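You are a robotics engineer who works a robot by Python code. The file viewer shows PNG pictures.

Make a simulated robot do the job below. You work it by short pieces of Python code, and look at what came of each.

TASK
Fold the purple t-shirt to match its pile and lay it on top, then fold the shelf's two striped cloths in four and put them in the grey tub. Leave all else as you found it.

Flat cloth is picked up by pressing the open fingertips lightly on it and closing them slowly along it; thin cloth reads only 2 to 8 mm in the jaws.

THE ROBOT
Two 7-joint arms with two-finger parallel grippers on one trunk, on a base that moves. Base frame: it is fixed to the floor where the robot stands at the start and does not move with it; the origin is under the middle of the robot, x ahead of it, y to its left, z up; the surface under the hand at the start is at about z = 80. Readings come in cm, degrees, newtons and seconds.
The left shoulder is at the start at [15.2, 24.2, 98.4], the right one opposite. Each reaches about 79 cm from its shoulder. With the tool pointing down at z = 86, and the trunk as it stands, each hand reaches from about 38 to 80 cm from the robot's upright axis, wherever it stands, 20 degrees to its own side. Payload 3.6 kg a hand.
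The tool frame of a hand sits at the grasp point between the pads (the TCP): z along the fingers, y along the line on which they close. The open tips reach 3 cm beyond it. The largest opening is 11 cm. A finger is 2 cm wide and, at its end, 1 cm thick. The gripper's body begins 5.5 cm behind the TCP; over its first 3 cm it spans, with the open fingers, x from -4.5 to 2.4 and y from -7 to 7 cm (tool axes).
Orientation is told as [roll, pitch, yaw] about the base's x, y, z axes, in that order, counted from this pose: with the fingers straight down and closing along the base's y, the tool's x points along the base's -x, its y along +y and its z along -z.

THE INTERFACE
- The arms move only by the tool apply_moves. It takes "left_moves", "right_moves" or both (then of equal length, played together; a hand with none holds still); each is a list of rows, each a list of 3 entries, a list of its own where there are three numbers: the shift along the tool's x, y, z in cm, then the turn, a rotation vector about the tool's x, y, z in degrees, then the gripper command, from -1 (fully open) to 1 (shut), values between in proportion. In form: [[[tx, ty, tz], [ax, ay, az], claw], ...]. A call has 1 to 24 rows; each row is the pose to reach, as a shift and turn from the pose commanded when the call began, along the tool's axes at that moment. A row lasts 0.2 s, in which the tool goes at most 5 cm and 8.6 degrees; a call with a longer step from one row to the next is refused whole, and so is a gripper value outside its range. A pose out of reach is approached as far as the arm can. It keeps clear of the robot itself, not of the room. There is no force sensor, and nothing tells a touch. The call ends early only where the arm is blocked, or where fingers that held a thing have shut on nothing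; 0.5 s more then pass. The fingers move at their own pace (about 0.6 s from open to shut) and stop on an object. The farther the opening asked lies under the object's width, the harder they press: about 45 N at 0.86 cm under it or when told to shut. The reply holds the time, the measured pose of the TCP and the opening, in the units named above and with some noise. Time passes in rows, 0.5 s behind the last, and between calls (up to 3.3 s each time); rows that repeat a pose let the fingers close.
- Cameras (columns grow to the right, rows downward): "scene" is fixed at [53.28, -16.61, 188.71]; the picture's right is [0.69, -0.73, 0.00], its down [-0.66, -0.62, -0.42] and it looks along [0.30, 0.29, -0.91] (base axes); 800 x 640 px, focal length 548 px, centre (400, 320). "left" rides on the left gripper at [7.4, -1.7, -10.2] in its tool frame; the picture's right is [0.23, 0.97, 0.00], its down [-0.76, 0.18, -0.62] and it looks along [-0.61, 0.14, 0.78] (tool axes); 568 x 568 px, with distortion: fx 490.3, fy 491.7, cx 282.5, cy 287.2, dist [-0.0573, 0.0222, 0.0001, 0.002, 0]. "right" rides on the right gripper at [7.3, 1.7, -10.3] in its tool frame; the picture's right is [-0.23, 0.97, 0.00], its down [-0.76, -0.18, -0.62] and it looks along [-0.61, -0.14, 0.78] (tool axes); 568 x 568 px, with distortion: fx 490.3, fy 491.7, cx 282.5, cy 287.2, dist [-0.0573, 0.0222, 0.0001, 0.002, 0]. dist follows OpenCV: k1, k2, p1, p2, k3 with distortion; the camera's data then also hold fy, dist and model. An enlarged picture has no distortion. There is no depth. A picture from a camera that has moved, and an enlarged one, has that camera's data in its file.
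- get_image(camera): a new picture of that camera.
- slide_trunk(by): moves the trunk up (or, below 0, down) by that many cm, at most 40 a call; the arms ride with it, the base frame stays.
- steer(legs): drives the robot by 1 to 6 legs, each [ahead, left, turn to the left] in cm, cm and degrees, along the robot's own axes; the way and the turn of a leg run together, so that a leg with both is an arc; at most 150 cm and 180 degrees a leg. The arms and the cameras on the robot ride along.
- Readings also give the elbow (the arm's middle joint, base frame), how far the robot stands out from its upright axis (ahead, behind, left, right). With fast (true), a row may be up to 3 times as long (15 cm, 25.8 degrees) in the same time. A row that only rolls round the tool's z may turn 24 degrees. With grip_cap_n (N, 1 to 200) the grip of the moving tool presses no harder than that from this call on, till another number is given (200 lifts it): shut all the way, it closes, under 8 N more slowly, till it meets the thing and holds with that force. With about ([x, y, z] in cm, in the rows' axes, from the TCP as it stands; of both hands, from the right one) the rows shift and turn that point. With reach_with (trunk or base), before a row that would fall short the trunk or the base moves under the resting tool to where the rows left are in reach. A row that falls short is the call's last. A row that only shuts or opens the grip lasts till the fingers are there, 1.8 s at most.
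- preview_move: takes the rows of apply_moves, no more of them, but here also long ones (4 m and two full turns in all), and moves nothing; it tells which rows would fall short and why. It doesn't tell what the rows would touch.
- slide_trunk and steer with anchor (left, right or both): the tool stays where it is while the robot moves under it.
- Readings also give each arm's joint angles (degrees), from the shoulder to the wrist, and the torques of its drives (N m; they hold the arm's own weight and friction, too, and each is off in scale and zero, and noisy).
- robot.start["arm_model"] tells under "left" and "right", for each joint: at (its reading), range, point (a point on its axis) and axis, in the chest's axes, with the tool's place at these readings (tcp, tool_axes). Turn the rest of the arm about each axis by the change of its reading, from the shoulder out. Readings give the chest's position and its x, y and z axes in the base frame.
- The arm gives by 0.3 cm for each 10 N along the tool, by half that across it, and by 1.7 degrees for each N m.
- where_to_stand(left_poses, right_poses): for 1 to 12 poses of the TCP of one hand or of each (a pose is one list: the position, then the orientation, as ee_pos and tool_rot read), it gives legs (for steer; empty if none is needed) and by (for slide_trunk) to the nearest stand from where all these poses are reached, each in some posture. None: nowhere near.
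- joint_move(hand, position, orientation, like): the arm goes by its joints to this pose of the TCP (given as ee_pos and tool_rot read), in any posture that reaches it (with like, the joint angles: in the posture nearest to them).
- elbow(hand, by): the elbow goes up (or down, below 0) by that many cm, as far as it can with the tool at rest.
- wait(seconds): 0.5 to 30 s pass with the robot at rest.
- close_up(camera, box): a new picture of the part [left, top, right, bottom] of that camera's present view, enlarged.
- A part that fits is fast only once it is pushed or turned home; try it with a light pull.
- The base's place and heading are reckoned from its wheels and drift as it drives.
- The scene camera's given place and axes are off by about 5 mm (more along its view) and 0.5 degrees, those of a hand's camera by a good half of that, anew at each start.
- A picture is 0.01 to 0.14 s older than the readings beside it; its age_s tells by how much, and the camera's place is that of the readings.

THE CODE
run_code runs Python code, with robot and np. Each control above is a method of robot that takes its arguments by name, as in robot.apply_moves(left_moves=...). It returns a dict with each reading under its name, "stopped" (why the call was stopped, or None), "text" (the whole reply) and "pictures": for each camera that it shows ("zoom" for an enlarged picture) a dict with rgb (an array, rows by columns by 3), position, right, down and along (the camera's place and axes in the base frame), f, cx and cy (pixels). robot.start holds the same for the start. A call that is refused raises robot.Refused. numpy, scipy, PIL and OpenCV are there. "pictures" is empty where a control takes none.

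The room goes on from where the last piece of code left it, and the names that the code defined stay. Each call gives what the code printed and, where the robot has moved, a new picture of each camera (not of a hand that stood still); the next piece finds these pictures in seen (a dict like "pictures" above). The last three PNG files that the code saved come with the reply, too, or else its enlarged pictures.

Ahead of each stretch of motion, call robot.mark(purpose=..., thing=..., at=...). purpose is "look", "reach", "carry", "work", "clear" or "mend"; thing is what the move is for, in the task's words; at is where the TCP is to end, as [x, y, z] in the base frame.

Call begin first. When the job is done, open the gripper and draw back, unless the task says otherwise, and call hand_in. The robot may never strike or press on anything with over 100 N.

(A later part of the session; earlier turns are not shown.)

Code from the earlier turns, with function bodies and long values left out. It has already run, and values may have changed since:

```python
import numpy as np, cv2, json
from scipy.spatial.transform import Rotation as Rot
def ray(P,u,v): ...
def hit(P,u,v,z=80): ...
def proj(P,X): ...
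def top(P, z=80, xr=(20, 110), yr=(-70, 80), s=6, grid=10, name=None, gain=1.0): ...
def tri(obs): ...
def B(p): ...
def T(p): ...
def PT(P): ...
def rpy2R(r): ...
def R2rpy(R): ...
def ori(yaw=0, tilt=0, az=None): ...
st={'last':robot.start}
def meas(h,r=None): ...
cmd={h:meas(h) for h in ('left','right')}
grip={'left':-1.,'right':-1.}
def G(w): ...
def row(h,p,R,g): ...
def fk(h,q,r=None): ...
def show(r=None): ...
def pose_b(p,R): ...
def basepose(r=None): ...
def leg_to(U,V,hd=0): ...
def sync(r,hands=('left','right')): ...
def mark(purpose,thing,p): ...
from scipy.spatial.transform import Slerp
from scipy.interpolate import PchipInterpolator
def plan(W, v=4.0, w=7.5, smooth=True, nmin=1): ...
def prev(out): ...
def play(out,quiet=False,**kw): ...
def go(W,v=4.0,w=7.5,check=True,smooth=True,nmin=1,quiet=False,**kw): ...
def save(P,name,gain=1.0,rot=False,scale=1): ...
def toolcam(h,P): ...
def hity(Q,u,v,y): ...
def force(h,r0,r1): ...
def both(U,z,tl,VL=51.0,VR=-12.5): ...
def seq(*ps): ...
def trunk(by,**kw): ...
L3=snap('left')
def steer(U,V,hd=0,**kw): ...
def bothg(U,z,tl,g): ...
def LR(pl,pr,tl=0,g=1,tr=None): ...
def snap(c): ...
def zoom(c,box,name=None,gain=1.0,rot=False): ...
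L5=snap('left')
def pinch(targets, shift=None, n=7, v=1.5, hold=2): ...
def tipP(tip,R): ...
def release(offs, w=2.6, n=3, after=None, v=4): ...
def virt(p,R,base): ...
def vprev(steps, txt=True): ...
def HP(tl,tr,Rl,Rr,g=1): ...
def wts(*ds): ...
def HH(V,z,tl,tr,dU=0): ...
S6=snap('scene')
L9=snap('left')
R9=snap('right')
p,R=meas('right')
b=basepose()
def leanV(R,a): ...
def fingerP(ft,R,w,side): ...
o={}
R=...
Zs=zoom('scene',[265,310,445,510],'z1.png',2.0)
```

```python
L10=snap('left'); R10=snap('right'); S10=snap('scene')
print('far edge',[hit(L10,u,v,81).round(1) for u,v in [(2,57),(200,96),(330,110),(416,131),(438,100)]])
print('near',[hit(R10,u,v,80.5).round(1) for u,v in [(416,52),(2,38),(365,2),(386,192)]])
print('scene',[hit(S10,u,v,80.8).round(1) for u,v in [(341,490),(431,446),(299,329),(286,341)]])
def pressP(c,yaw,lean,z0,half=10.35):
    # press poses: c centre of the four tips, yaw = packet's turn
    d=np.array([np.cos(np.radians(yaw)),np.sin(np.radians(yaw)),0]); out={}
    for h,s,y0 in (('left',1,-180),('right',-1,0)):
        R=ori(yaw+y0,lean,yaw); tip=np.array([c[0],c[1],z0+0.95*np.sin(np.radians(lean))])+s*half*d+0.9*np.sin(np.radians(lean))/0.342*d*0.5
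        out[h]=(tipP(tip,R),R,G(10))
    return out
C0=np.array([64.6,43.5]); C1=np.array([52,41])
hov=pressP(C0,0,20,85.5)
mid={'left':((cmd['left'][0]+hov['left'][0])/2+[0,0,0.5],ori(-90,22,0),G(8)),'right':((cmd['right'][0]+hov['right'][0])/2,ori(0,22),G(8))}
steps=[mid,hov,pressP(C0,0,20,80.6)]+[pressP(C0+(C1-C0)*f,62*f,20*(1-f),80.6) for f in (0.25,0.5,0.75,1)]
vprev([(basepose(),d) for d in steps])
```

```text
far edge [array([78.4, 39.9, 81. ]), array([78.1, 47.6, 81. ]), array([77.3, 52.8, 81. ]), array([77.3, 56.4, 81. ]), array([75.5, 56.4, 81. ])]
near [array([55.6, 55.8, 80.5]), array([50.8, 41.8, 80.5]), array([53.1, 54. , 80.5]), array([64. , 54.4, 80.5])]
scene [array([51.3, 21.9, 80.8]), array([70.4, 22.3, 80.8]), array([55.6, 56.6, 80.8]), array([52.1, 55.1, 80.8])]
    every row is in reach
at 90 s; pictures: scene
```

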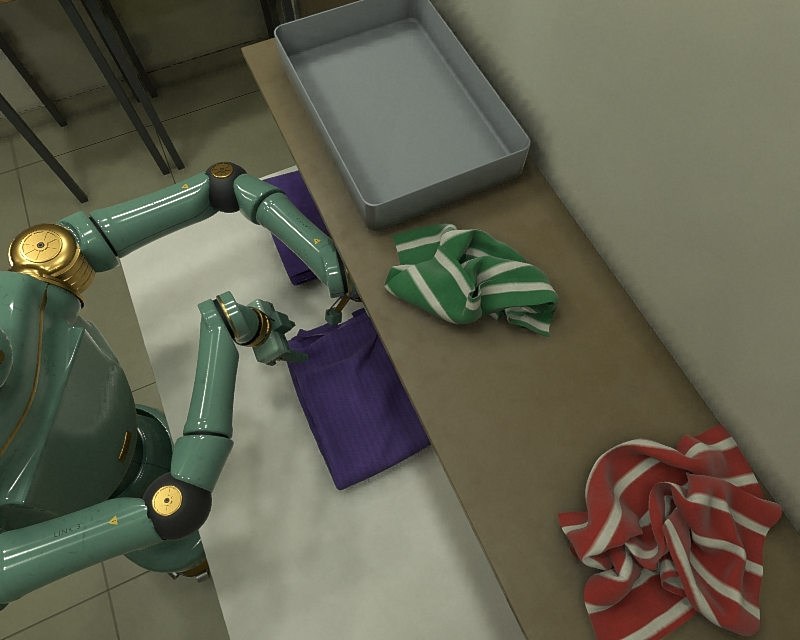

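```python
def plan(W,v=4.0,w=7.5,smooth=True,nmin=1):
    hs=list(W); n=len(W[hs[0]]); K={}
    for h in hs:
        P=[cmd[h][0]];Rs=[cmd[h][1]];g=[grip[h]]
        for wp in W[h]:
            wp=list(wp)+[None]*(3-len(wp))
            P.append(P[-1] if wp[0] is None else np.asarray(wp[0],float)); Rs.append(Rs[-1] if wp[1] is None else wp[1]); g.append(g[-1] if wp[2] is None else wp[2])
        K[h]=(np.array(P),Rot.from_matrix(np.array(Rs)),np.array(g))
    vs=np.broadcast_to(v,n); dur=np.zeros(n); fast=w>8.5 or np.max(v)>5
    for h in hs:
        P,Rs,g=K[h]
        dur=np.maximum(dur,np.linalg.norm(np.diff(P,axis=0),axis=1)/vs)
        dur=np.maximum(dur,np.degrees((Rs[:-1].inv()*Rs[1:]).magnitude())/w)
    dur=np.maximum(dur,0.3); ts=np.r_[0,np.cumsum(dur)]
    N=max(nmin,int(np.ceil(ts[-1]-1e-6)))
    while True:
        tt=np.linspace(0,ts[-1],N+1); out={}; ok=True
        for h in hs:
            P,Rs,g=K[h]
            p=PchipInterpolator(ts,P)(tt) if (smooth and n>1) else np.array([np.interp(tt,ts,P[:,i]) for i in range(3)]).T
            rr=Slerp(ts,Rs)(np.clip(tt,0,ts[-1])); gg=np.interp(tt,ts,g)
            if np.linalg.norm(np.diff(p,axis=0),axis=1).max()>(14 if fast else 4.9) or np.degrees((rr[:-1].inv()*rr[1:]).magnitude()).max()>(25 if fast else 8.4): ok=False
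            out[h]=[(p[i],rr[i].as_matrix(),gg[i]) for i in range(1,N+1)]
        if ok: return out
        N+=1
hov=pressP(C0,0,20,84)
mark('reach','purple t-shirt',pressP(C0,0,20,80.6)['left'][0])
mid={'left':((cmd['left'][0]+hov['left'][0])/2,ori(-90,24,0),G(8)),'right':((cmd['right'][0]+hov['right'][0])/2,ori(0,22),G(8))}
r0=go(seq(mid,hov),w=15,fast=True,quiet=True)
r=go(seq(pressP(C0,0,20,80.65)),v=1.2)
print(force('left',r0,r),force('right',r0,r))
```

```text
preview 13 rows: every row is in reach
preview 3 rows: every row is in reach
t 94.5 stopped None base [21.48, 49.48, -50.2] trunk [-21.4, 54.9] chest [  9.3  50.1 110.2]
left [74.28 43.64 84.14] rpy [1.00e-01 2.01e+01 1.80e+02] w 9.99 elb [ 53.1  68.6 103.8] err [-0.09  0.14  0.35]
   q [90.6, 29.5, -81.4, 67.1, 88.9, -94.9, -84.2] tq [13.74, 0.67, 5.33, 1.08, 0.28, -0.01, 0.09]
right [53.61 43.63 84.05] rpy [ -0.4 -20.2   0.3] w 10.03 elb [ 29.6  20.8 104. ] err [-0.06  0.13  0.26]
   q [92.9, -9.3, -92.6, 76.7, 89.5, -91.6, 88.0] tq [12.56, -3.08, 5.22, 0.74, 0.26, 0.01, 0.1]
(array([ 1.9, -0.9,  4. ]), 5.0) (array([ 1.1, -1. ,  5. ]), 5.4)
at 95 s; pictures: scene, right, left
```

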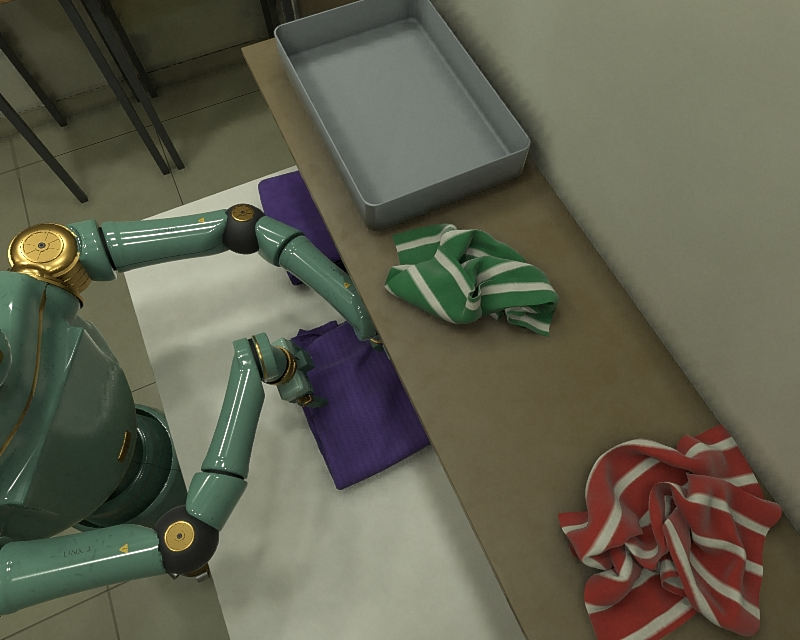

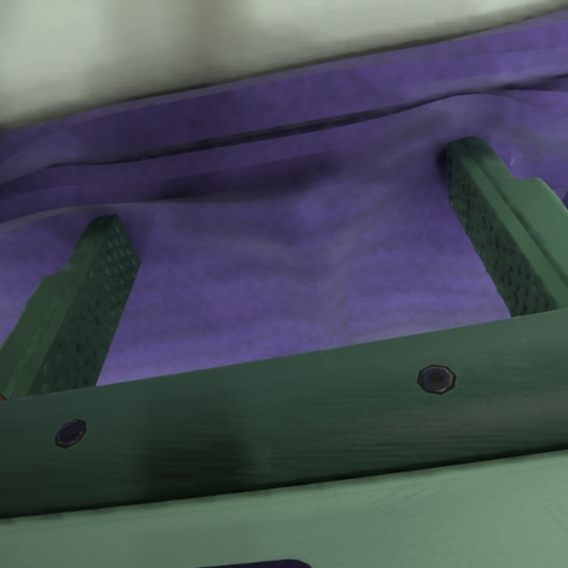

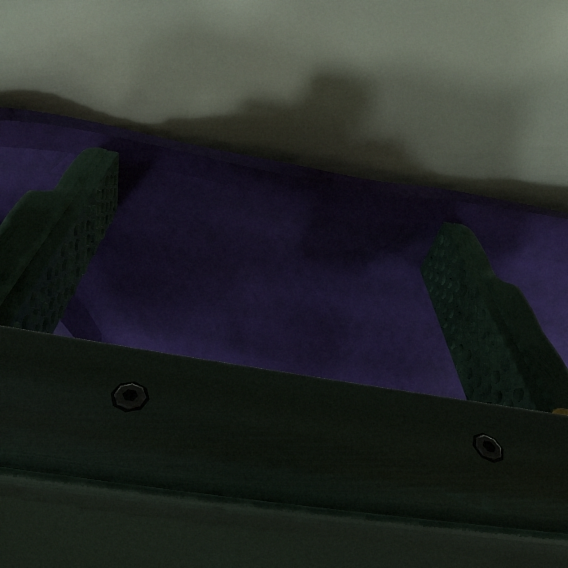

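```python
mark('carry','purple t-shirt',pressP(C1,62,0,80.65)['left'][0])
def st1(f,z=80.68): return pressP(C0+(C1-C0)*f,62*f,20*(1-f),z)
r=go(seq(st1(0.1),st1(0.2)),v=1.2,w=3)
Zs=zoom('scene',[265,310,445,510],'z1.png',2.0)
```

```text
preview 5 rows: every row is in reach
t 96.9 stopped None base [21.47, 49.49, -50.2] trunk [-21.4, 54.9] chest [  9.3  50.  110.2]
left [71.69 45.19 84.09] rpy [ 1.000e-01  1.640e+01 -1.679e+02] w 9.97 elb [ 53.2  69.8 104.1] err [-0.04  0.06  0.26]
   q [91.2, 31.7, -82.6, 72.5, 95.4, -102.5, -66.4] tq [12.69, 1.25, 5.42, 0.91, 0.39, -0.17, 0.1]
right [51.45 40.89 84.08] rpy [ -0.1 -16.3  12.3] w 10.01 elb [ 28.4  17.1 103.7] err [-0.07  0.21  0.25]
   q [92.4, -2.1, -90.7, 83.4, 94.6, -92.2, 74.2] tq [13.0, -2.12, 5.27, 0.45, 0.16, -0.22, 0.08]
at 97 s; pictures: scene, right, left, z1.png
```

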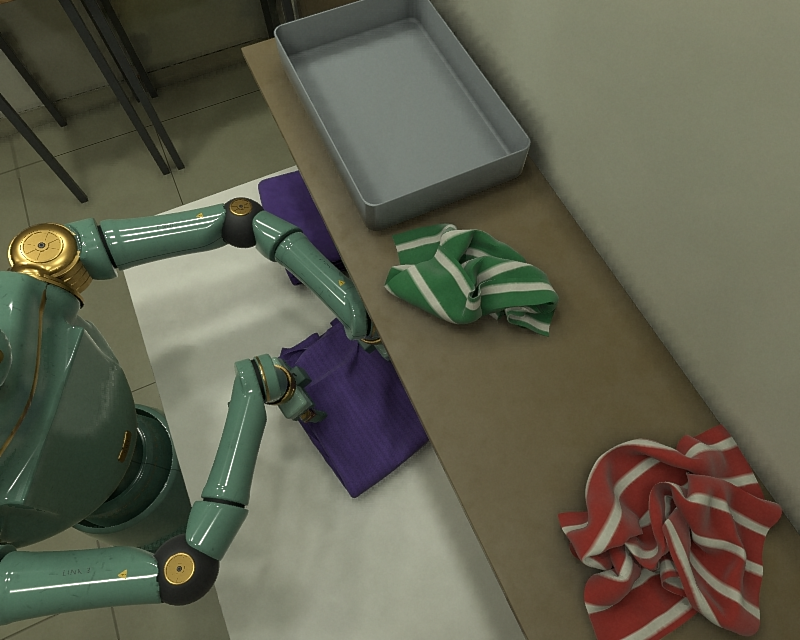

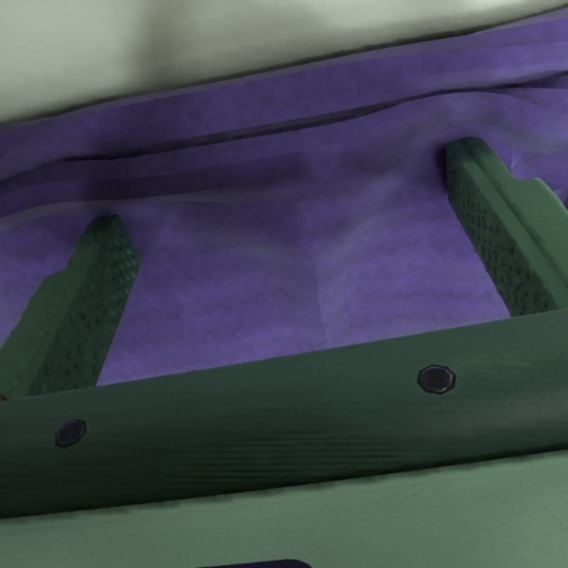

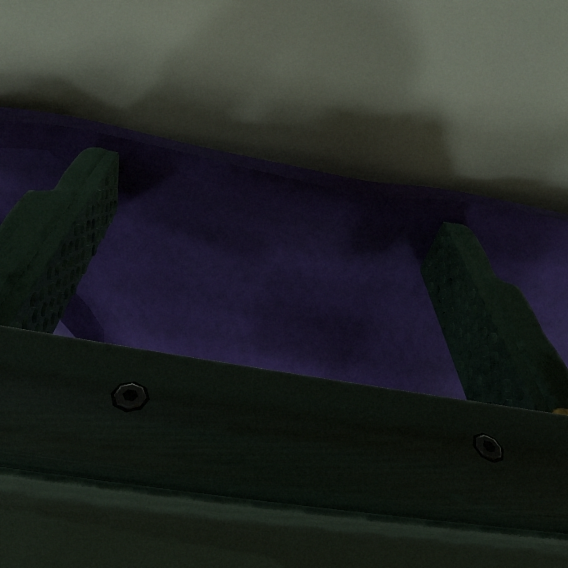

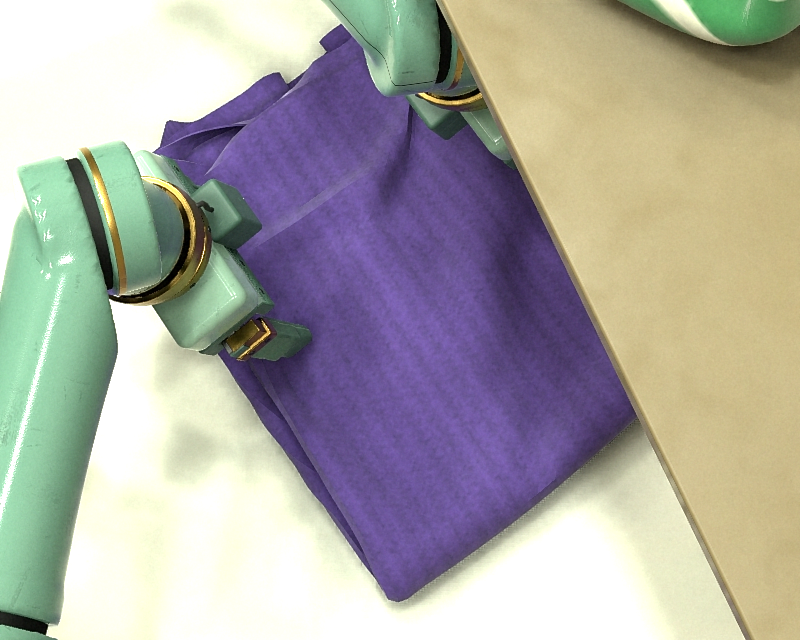

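```python
r=go(seq(*[st1(f) for f in (0.35,0.5,0.65,0.8,1.0)]),v=1.8,w=4.5)
b=basepose(); c=(cmd['left'][0]+cmd['right'][0])/2
rel=Rot.from_euler('z',-b[2],degrees=True).apply(c-[b[0],b[1],0]); print(rel)
S11=snap('scene'); top(S11,z=81,xr=(20,74),yr=(10,72),s=12,grid=5,name='t1.png',gain=1.6)
```

```text
preview 12 rows: every row is in reach
t 99.7 stopped None base [21.47, 49.49, -50.2] trunk [-21.4, 54.9] chest [  9.3  50.  110.1]
left [56.85 50.24 83.88] rpy [ 2.000e-01 -1.000e-01 -1.181e+02] w 9.97 elb [ 52.4  78.8 105.9] err [-0.01  0.11  0.2 ]
   q [94.1, 48.6, -90.2, 107.0, 113.5, -102.2, 0.7] tq [10.79, 0.54, 6.74, 0.62, 0.46, 0.12, -0.01]
right [47.1  32.14 83.96] rpy [-0.2 -0.2 62. ] w 10.01 elb [ 26.1  12.  103.9] err [-0.04  0.28  0.28]
   q [92.9, 7.8, -88.5, 85.5, 113.8, -108.1, 22.1] tq [14.27, -1.68, 4.71, 0.15, 0.05, -0.37, 0.07]
[50.73239448 12.53200503 83.68      ]
at 100 s; pictures: scene, right, left, t1.png
```

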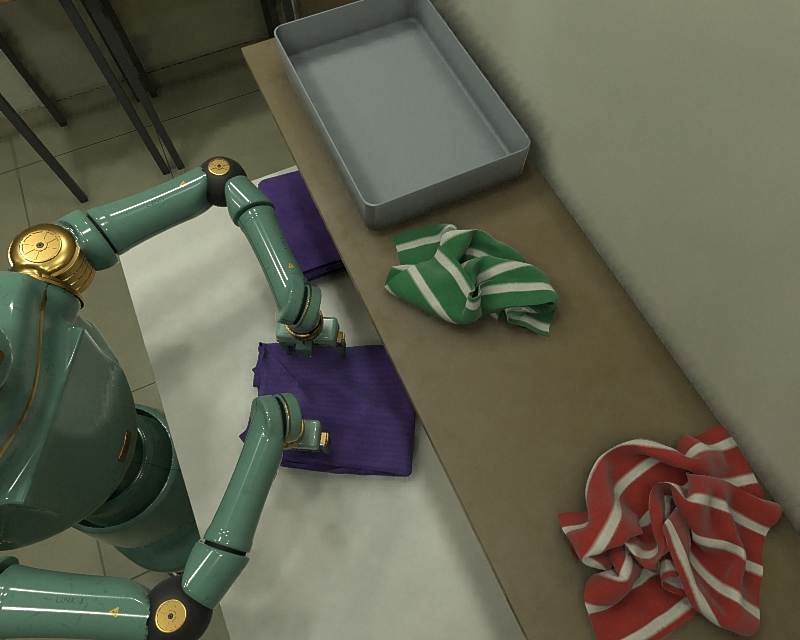

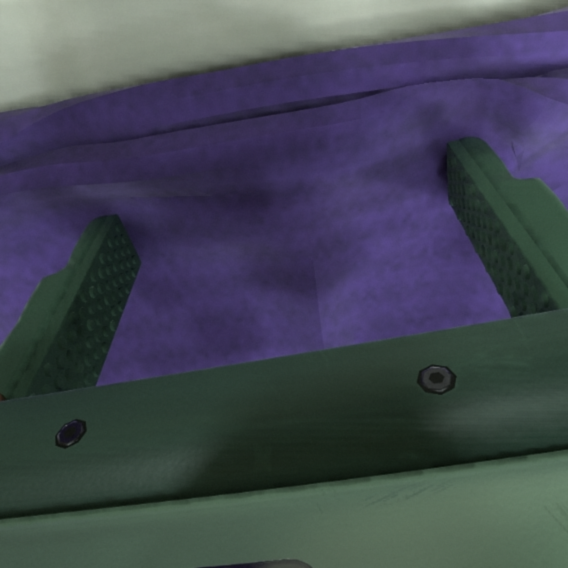

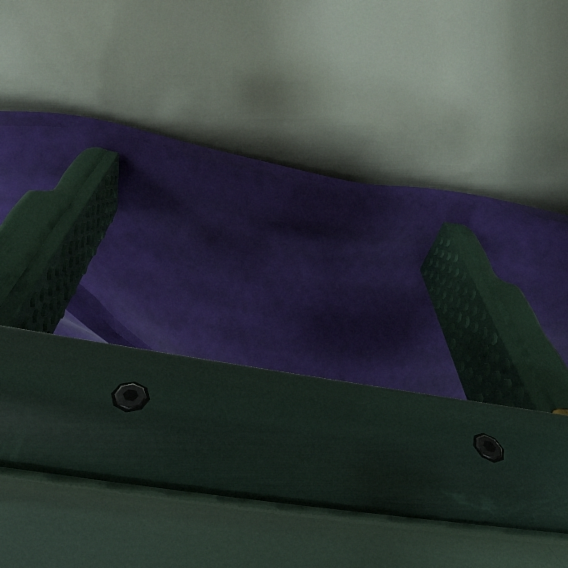

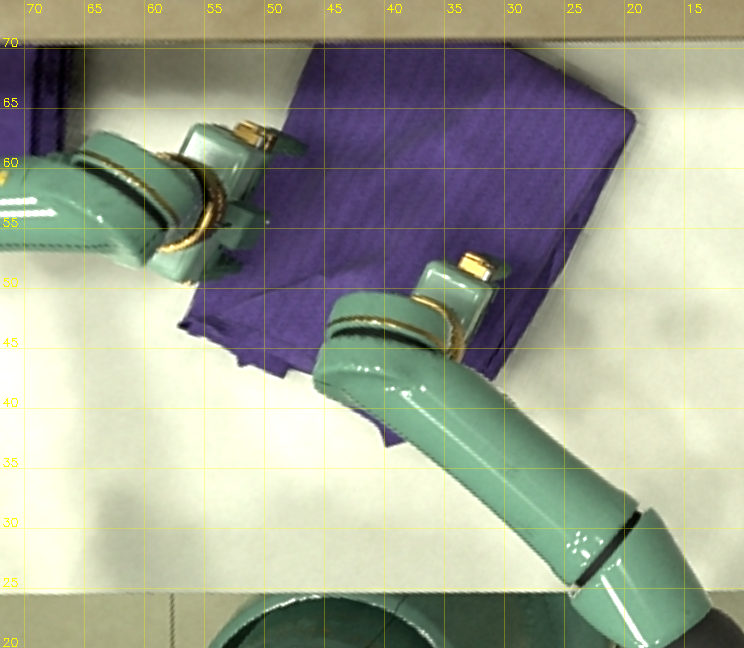

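```python
mark('carry','purple t-shirt',[32,56,83.7])
zc={h:cmd[h][0][2] for h in cmd}
r=steer(36-rel[0],46-rel[1],0)
S11=snap('scene'); top(S11,z=81,xr=(15,70),yr=(15,75),s=12,grid=5,name='t1.png',gain=1.6)
```

```text
leg [-10.74, -24.01, 28.2] base [-14.17  34.02  -0.5 ]
t 108.9 stopped None base [-0.39, 36.85, -22.5] trunk [-21.4, 54.9] chest [ -5.9  33.7 110.1]
left [36.11 55.8  83.9 ] rpy [  0.   -0.3 -90.6] w 9.97 elb [ 19.1  79.1 105.9] err [0. 0. 0.]
   q [94.0, 48.7, -90.1, 107.1, 113.7, -102.1, 0.5] tq [11.22, 0.79, 6.46, 0.16, 0.04, -0.06, 0.01]
right [35.94 35.15 83.93] rpy [-0.4  0.  89.4] w 10.01 elb [ 26.5   7.8 103.9] err [0. 0. 0.]
   q [92.9, 7.8, -88.6, 85.5, 113.7, -108.2, 22.2] tq [12.95, -2.66, 5.1, 0.61, 0.16, 0.07, 0.01]
at 109 s; pictures: scene, right, left, t1.png
```

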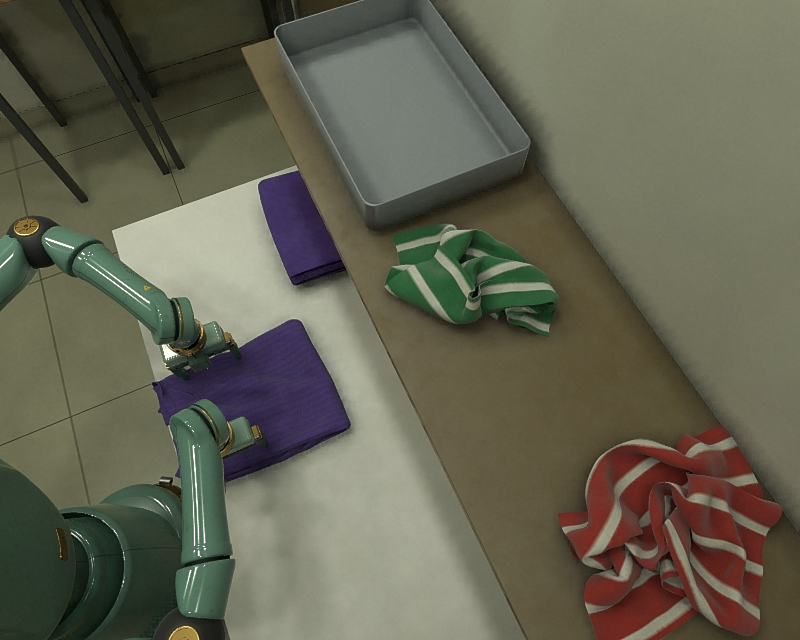

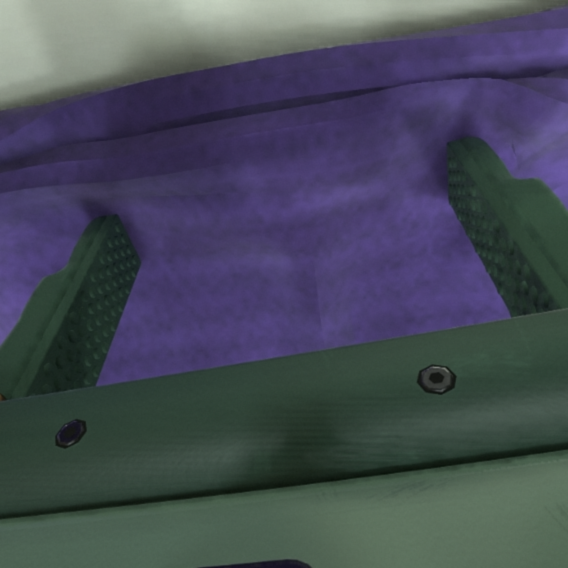

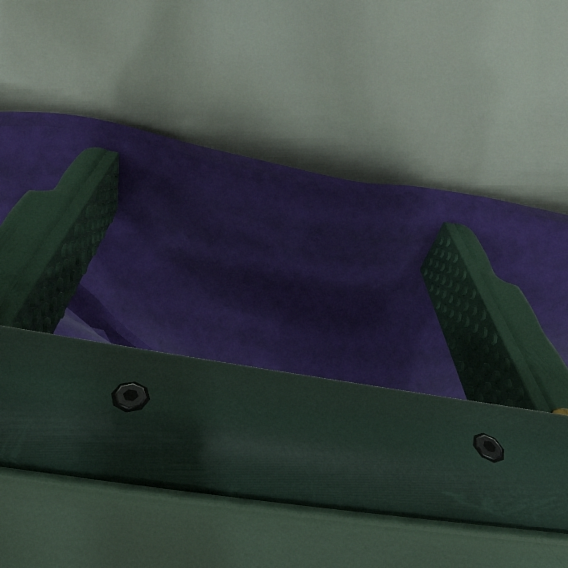

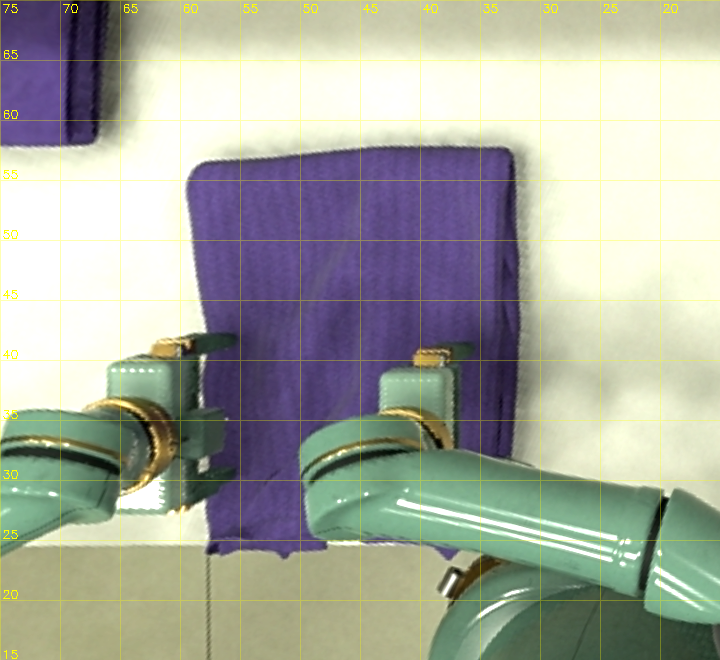

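```python
W={h:[(np.r_[cmd[h][0][:2]+[-4.2,0.2],83.7],ori(-90 if h=='left' else 90))] for h in cmd}
r=go(W,v=1.5,quiet=True)
mark('clear','purple t-shirt',cmd['left'][0]+[0,0,6])
W={h:[(cmd[h][0]+[0,0,3],),(cmd[h][0]+[0,0,7],ori(-90 if h=='left' else 90,12,0),G(8))] for h in cmd}
r=go(W)
def SW(U,z,tl,g=1,VL=55.0,VR=36.0): return HP([U,VL,z],[U,VR,z],ori(-90,tl,0),ori(90,tl,0),g)
for bu in (-32,-38,-44):
    b=(bu,45.5,0); print(bu)
    vprev([(b,SW(bu+48,88,45,0)),(b,SW(bu+50,80.5,90,0)),(b,SW(23.7,80.5,90,0)),(b,SW(30,95,85)),(b,SW(33,117,85))])
S11=snap('scene'); top(S11,z=81,xr=(15,70),yr=(15,75),s=12,grid=5,name='t1.png',gain=1.6)
```

```text
preview 3 rows: every row is in reach
preview 3 rows: every row is in reach
t 112.0 stopped None base [-0.39, 36.85, -22.5] trunk [-21.4, 54.9] chest [ -5.8  33.7 110.1]
left [31.96 56.01 90.68] rpy [ 11.8  -0.1 -90.2] w 7.96 elb [ 15.8  82.3 109.1] err [ 0.06  0.01 -0.02]
   q [101.6, 57.4, -88.4, 127.7, 111.0, -104.8, 14.1] tq [10.19, -0.31, 7.06, -0.42, -0.03, -0.07, 0.01]
right [31.81 35.45 90.7 ] rpy [-12.2   0.   89.9] w 8.03 elb [ 27.    6.5 109.8] err [0.07 0.09 0.  ]
   q [104.0, 10.2, -91.0, 105.1, 113.2, -109.4, 39.7] tq [14.12, -0.84, 6.81, -0.34, -0.08, -0.34, 0.0]
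-32
    every row is in reach
-38
    every row is in reach
-44
    every row is in reach
at 112 s; pictures: scene, right, left, t1.png
```

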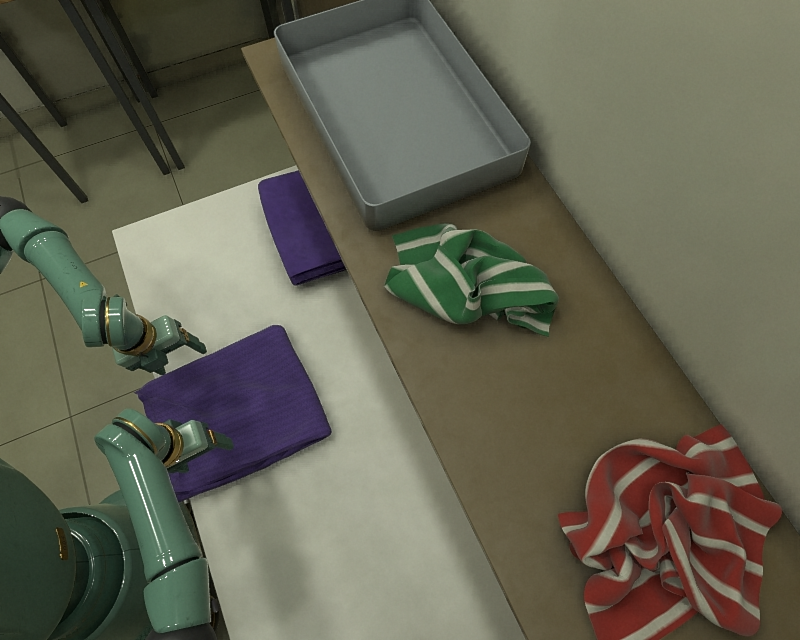

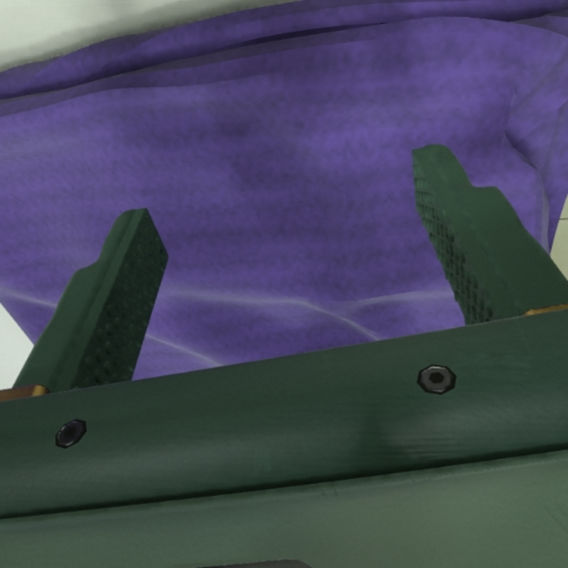

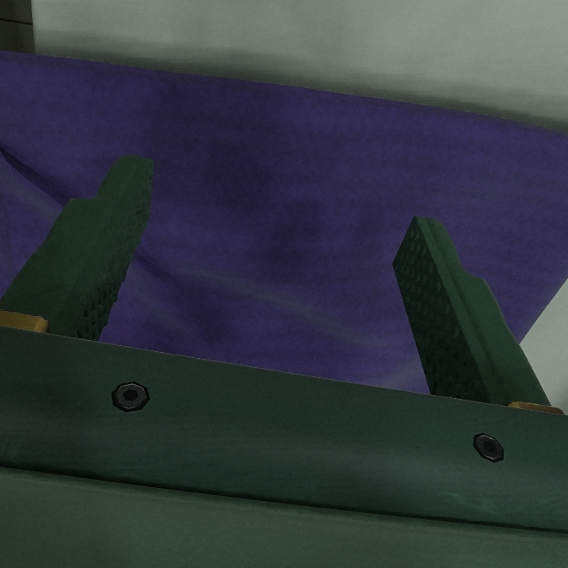

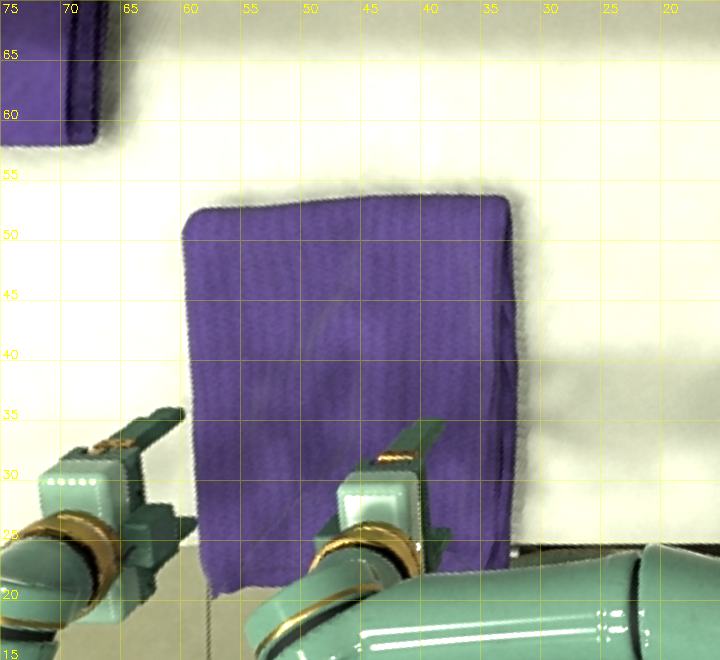

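```python
mark('reach','purple t-shirt',[20.7,55,80.5])
r=steer(-35,45.5,0)
r=go(seq(SW(14,85,50,G(7),60,40),SW(17.5,80,90,G(7))),w=8)
L12=snap('left'); R12=snap('right'); save(L12,'z1.png',2.0)
Zs=zoom('scene',[110,360,250,520],'z2.png',1.8)
```

```text
leg [-20.88, 11.39, 0.5] base [-35.41  45.11  -0.2 ]
t 114.6 stopped None base [-15.93, 55.09, -22.2] trunk [-21.4, 54.9] chest [-26.7  45.2 110.1]
left [10.96 67.79 90.73] rpy [ 11.9  -0.2 -89.8] w 7.96 elb [ -5.3  94.  109.1] err [0. 0. 0.]
   q [101.6, 57.5, -88.3, 127.9, 110.9, -104.7, 14.1] tq [9.98, 0.2, 7.17, -0.09, -0.23, 0.03, 0.02]
right [10.93 47.16 90.72] rpy [-12.1   0.1  90.3] w 8.03 elb [  6.3  18.2 109.8] err [0. 0. 0.]
   q [104.0, 10.3, -91.0, 105.1, 113.4, -109.4, 39.6] tq [13.91, -1.17, 6.51, -0.04, -0.27, -0.27, 0.05]
preview 10 rows: every row is in reach
t 117.0 stopped None base [-15.93, 55.09, -22.2] trunk [-21.4, 54.9] chest [-26.7  45.2 110.1]
left [14.5  54.98 79.96] rpy [ 90.1  -0.2 -89.8] w 7.15 elb [-0.9 80.7 92.6] err [ 0.   -0.02 -0.04]
   q [70.3, 26.2, -116.5, 111.5, 3.3, -127.1, 67.5] tq [10.41, 0.03, 5.86, 3.46, -0.74, -0.8, -0.01]
right [14.44 35.98 79.94] rpy [-90.1  -0.2  90. ] w 7.15 elb [ 2.3 13.  96.2] err [-0.06 -0.02 -0.06]
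   q [80.7, 18.8, -129.1, 110.7, 22.3, -139.5, 85.9] tq [11.7, -0.92, 4.73, 2.65, -0.81, -0.88, 0.0]
at 117 s; pictures: scene, right, left, z1.png, z2.png
```

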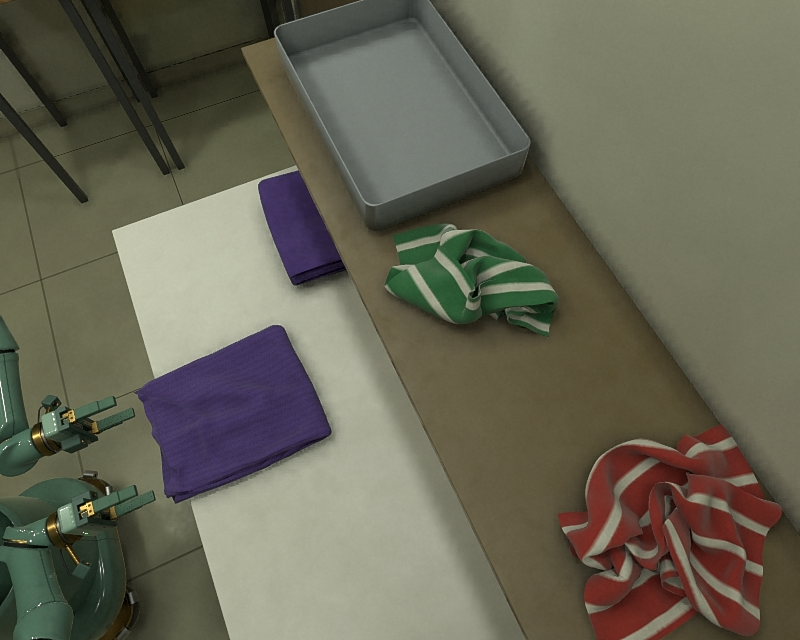

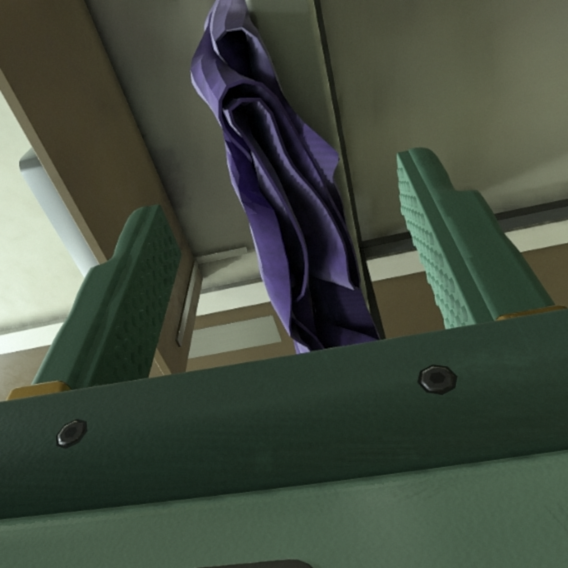

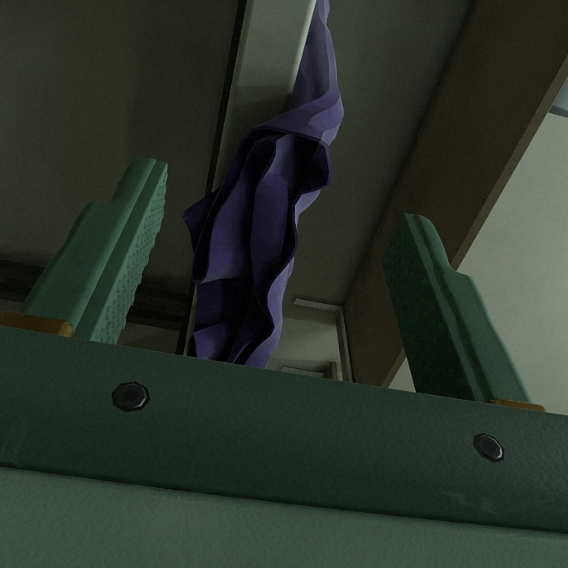

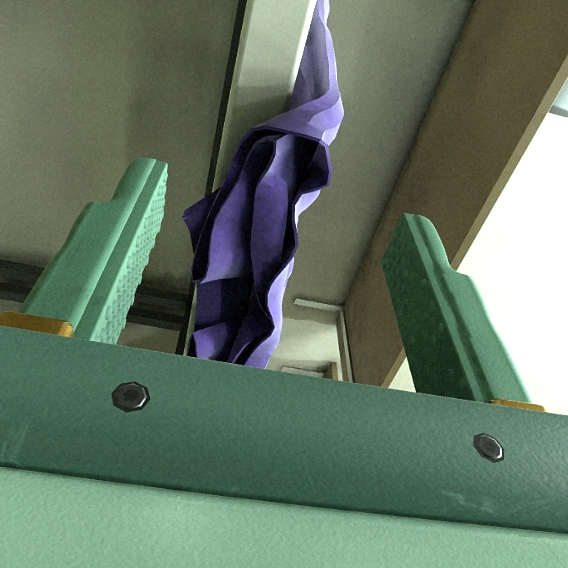

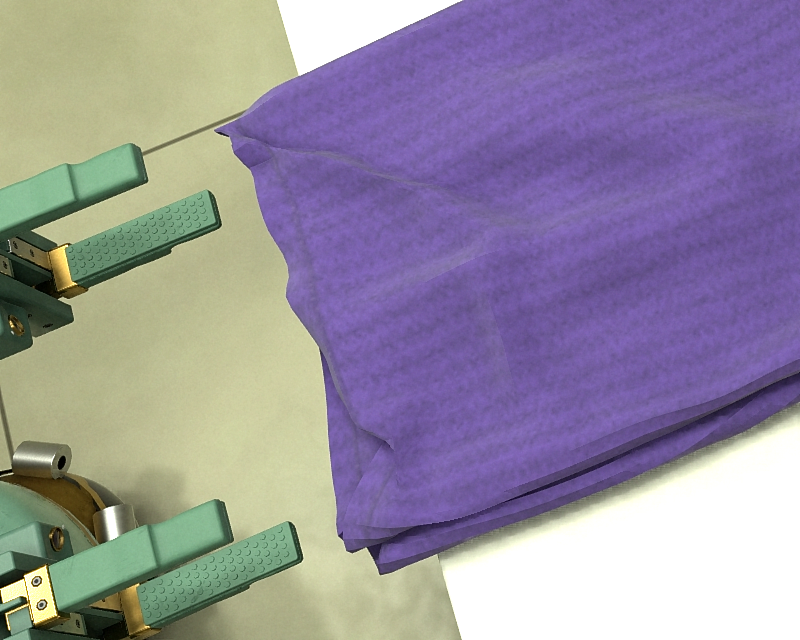

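```python
for h,pp in (('left',[(208,190),(220,228)]),('right',[(292,522),(303,563)])):
    p,R=meas(h); t=p+3*R[:,2]; w=st['last'][h+'_gripper_width']; z=t[2]-w/2
    print(h,t.round(2),np.mean([hit(Zs,u,v,z) for u,v in pp],0).round(2))
print('edge',hit(Zs,298,72).round(1),hit(Zs,462,638).round(1))
print([hit(Zs,u,v,z).round(1) for u,v,z in [(216,130,81),(235,158,80),(287,296,80.5),(345,550,81),(380,573,80),(335,480,79)]])
def hitU(P,u,v,U):
    o,d=ray(P,u,v); return o+d*(U-o[0])/d[0]
for U in (21,22,23): print(U,[hitU(L12,u,v,U).round(1) for u,v in [(183,215),(245,135),(330,143),(197,280)]],[hitU(R12,u,v,U).round(1) for u,v in [(338,160),(235,30),(225,100),(350,285)]])
```

```text
left [17.5  54.99 79.97] [17.48 55.26 76.39]
right [17.44 35.98 79.95] [17.32 36.93 76.37]
edge [24.4 59.  80. ] [24.5 28.5 80. ]
[array([20.1, 57.2, 81. ]), array([20.3, 55.8, 80. ]), array([21.1, 47.5, 80.5]), array([20.9, 34.3, 81. ]), array([21.8, 32.9, 80. ]), array([20.6, 38.3, 79. ])]
21 [array([21. , 52.1, 76.6]), array([21. , 55.9, 78.4]), array([21. , 56.3, 81.5]), array([21. , 49. , 77.6])] [array([21. , 36.4, 77.7]), array([21. , 31.3, 80.2]), array([21. , 33.3, 81.1]), array([21. , 42.3, 78.2])]
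22 [array([22. , 51.5, 76.5]), array([22. , 55.5, 78.4]), array([22. , 55.9, 81.7]), array([22. , 48.2, 77.6])] [array([22. , 36.8, 77.7]), array([22. , 31.4, 80.3]), array([22. , 33.6, 81.3]), array([22. , 43.1, 78.2])]
23 [array([23. , 50.9, 76.5]), array([23. , 55.1, 78.5]), array([23. , 55.6, 81.9]), array([23. , 47.4, 77.5])] [array([23. , 37.3, 77.7]), array([23. , 31.6, 80.4]), array([23. , 33.9, 81.5]), array([23. , 43.9, 78.2])]
at 117 s; pictures: none, as the robot has not moved
```

```python
VL,VR=54.4,35.3
o=plan(seq(SW(19,79.3,90,G(8.5),VL,VR),SW(23.8,79.3,90,G(8.5),VL,VR)),v=2)
for f in np.linspace(0,1,8)[1:]:
    d=SW(23.8,79.3+1.2*min(1,f*1.3),90,G(8.5*(1-f)),VL,VR)
    for h in o: o[h].append(d[h])
for h in o: o[h]+=[o[h][-1]]*2
if prev(o): play(o)
Zs=zoom('scene',[110,360,250,520],'z2.png',1.8)
```

```text
preview 13 rows: every row is in reach
t 125.4 stopped None base [-15.93, 55.09, -22.2] trunk [-21.4, 54.9] chest [-26.6  45.2 110.1]
left [20.83 54.37 80.48] rpy [ 90.   -0.3 -90. ] w 0.66 elb [ 1.6 79.2 95.5] err [ 0.03 -0.03 -0.02]
   q [77.6, 23.2, -117.5, 102.6, 5.0, -115.7, 66.7] tq [11.31, -0.3, 5.94, 2.14, -0.62, -0.56, 0.01]
right [20.82 35.26 80.52] rpy [-90.   -0.1  89.9] w 0.59 elb [ 3.2 12.7 98.7] err [ 0.02 -0.04  0.02]
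   q [85.7, 19.2, -128.2, 103.0, 15.7, -121.7, 78.3] tq [13.07, -1.33, 4.76, 1.45, -0.69, -0.81, 0.03]
at 125 s; pictures: scene, right, left, z2.png
```

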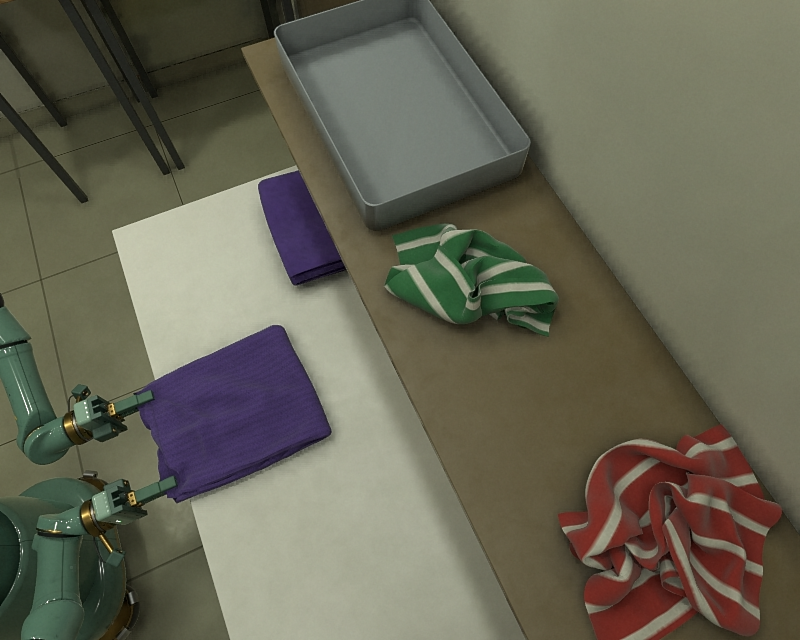

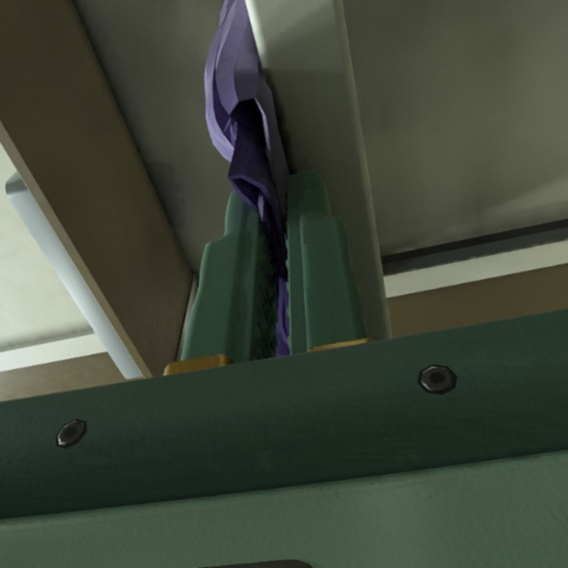

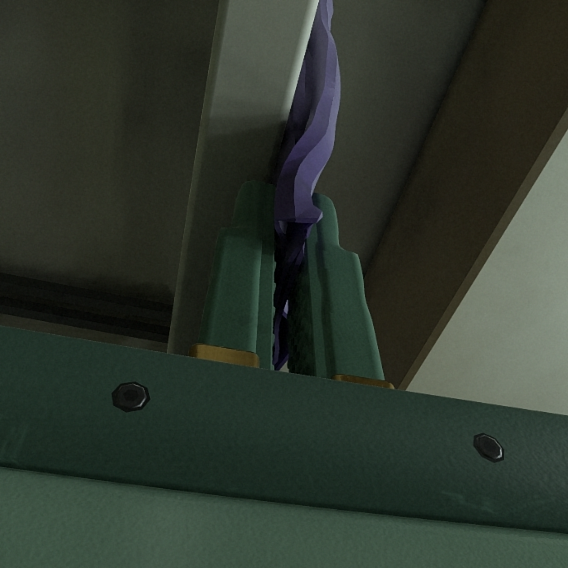

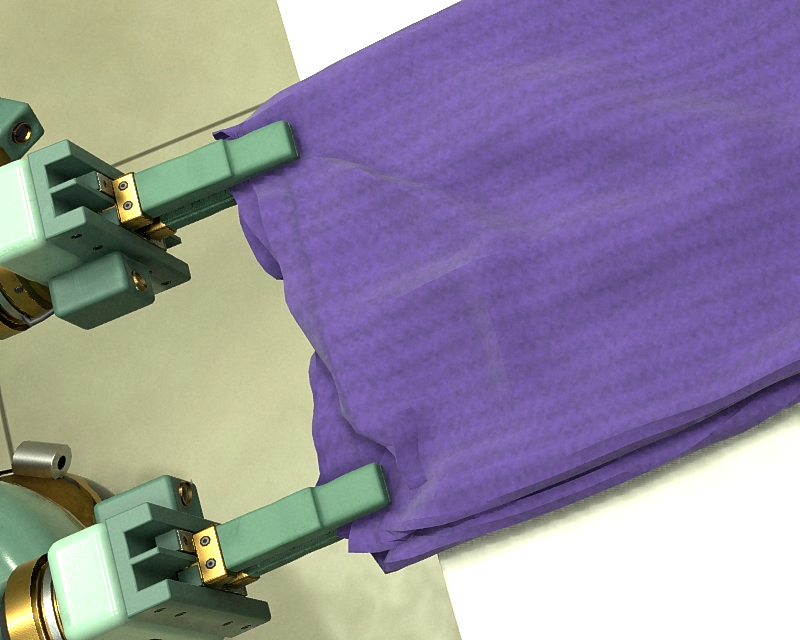

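```python
def hitV(P,u,v,V):
    o,d=ray(P,u,v); return o+d*(V-o[1])/d[1]
print('body',[ (hitV(L5,u,v,20.9)-[-6.7,0,0]).round(1)[[0,2]].tolist() for u,v in [(160,5),(155,130),(125,190),(70,215),(25,170),(15,125),(20,230),(2,265)]])
print('col',[ (hitV(L3,u,v,21.5)).round(1)[[0,2]].tolist() for u,v in [(112,80),(95,125),(55,150),(20,178),(50,100)]])
b0=basepose()
vprev([(b0,SW(26,86,88,1,VL,VR)),(b0,SW(28,100,80,1,VL,VR)),(b0,SW(24,112,75,1,VL,VR)),(b0,SW(b0[0]+50,114,70,1,VL,VR))])
for bu in (4,6,8):
    b=(bu,80,0); print(bu)
    vprev([(b0,SW(28,100,80,1,VL,VR)),(b,SW(bu+50,114,70,1,89.6,70.5)),(b,SW(62,106,70,1,89.6,70.5)),(b,SW(75,95,62,1,89.6,70.5)),(b,SW(88,87.5,50,1,89.6,70.5)),(b,SW(91.5,87.5,52,1,89.6,70.5))])
```

```text
body [[6.6, -49.0], [22.2, 31.7], [22.6, 48.9], [19.0, 55.5], [12.1, 48.9], [6.8, 38.9], [15.9, 59.3], [16.6, 64.4]]
col [[13.1, 38.2], [16.7, 62.3], [14.1, 74.3], [12.9, 84.3], [6.5, 55.6]]
    every row is in reach
4
    left hand would fall short: row 6 (row 6: the arm is stretched; short by 1.8 cm and 1.0 degrees; the last pose is in reach with the trunk moved by -15.0 cm; with reach_with the robot looks for a place from which the rows are in reach)
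right hand would fall short: row 6 (row 6: the arm is stretched; short by 1.9 cm and 1.0 degrees; the last pose is in reach with the trunk moved by -15.0 cm; with reach_with the robot l
6
    every row is in reach
8
    every row is in reach
at 125 s; pictures: scene
```

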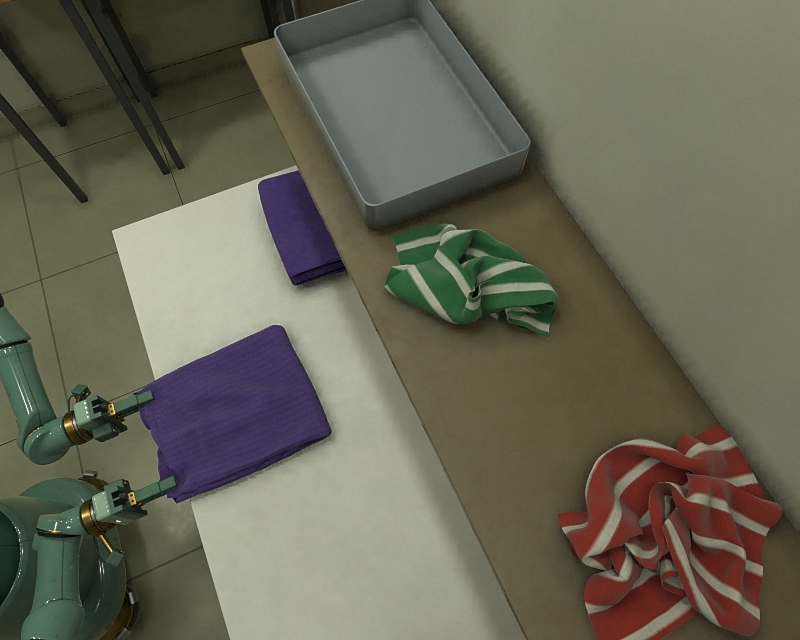

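```python
for b in [(7,74,0),(7,72,0),(6,74,8)]:
    print(b); vprev([(b0,SW(28,100,80,1,VL,VR)),(b,SW(b[0]+50,114,70,1,89.6,70.5)),(b,SW(62,106,70,1,89.6,70.5)),(b,SW(75,95,62,1,89.6,70.5)),(b,SW(88,87.5,50,1,89.6,70.5)),(b,SW(91,87.5,52,1,89.6,70.5))])
mark('carry','purple t-shirt',tipP([88,89.6,87.5],ori(-90,50,0)))
r=go(seq(SW(24.5,84,90,1,VL,VR),SW(29,94,85,1,VL,VR),SW(32,106,78,1,VL,VR),SW(33,114,72,1,VL,VR)),v=3.5)
```

```text
(7, 74, 0)
    left hand would fall short: row 2 (row 2: joint 4 at its end (1 is at the shoulder); short by 2.0 cm and 1.0 degrees; another posture of the arm reaches the last pose; with reach_with the robot looks for a place from which the rows are in reach)
(7, 72, 0)
    left hand would fall short: row 2, 3 (row 2: joint 4 at its end (1 is at the shoulder); short by 4.3 cm and 2.0 degrees; another posture of the arm reaches the last pose; with reach_with the robot looks for a place from which the rows are in reach)
right hand would fall short: row 6 (row 6: the arm is stretched; short by 0.9 cm and 1.0 degrees; the last pose is in reach with the trunk moved by -15.0 cm; with reach_wi
(6, 74, 8)
    left hand would fall short: row 6 (row 6: the arm is stretched; short by 1.8 cm and 1.0 degrees; the last pose is in reach with the trunk moved by -15.0 cm; with reach_with the robot looks for a place from which the rows are in reach)
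preview 11 rows: every row is in reach
t 128.8 stopped None base [-15.93, 55.09, -22.2] trunk [-21.4, 54.9] chest [-26.6  45.2 110. ]
left [ 30.15  54.3  114.93] rpy [ 72.2   0.1 -90. ] w 0.66 elb [  2.5  81.6 119.3] err [-0.  -0.1  0. ]
   q [123.5, 28.6, -93.6, 105.2, 64.5, -92.7, 22.3] tq [13.86, 0.44, 8.01, -2.33, -0.93, -0.33, 0.02]
right [ 30.17  35.2  114.88] rpy [-72.   -0.1  90.1] w 0.59 elb [ -0.2   9.3 125.1] err [ 0.02 -0.1  -0.05]
   q [137.7, 26.7, -111.2, 105.4, 65.9, -79.8, 27.9] tq [15.09, -0.48, 6.41, -3.14, -0.97, -0.61, 0.06]
at 129 s; pictures: scene, right, left
```

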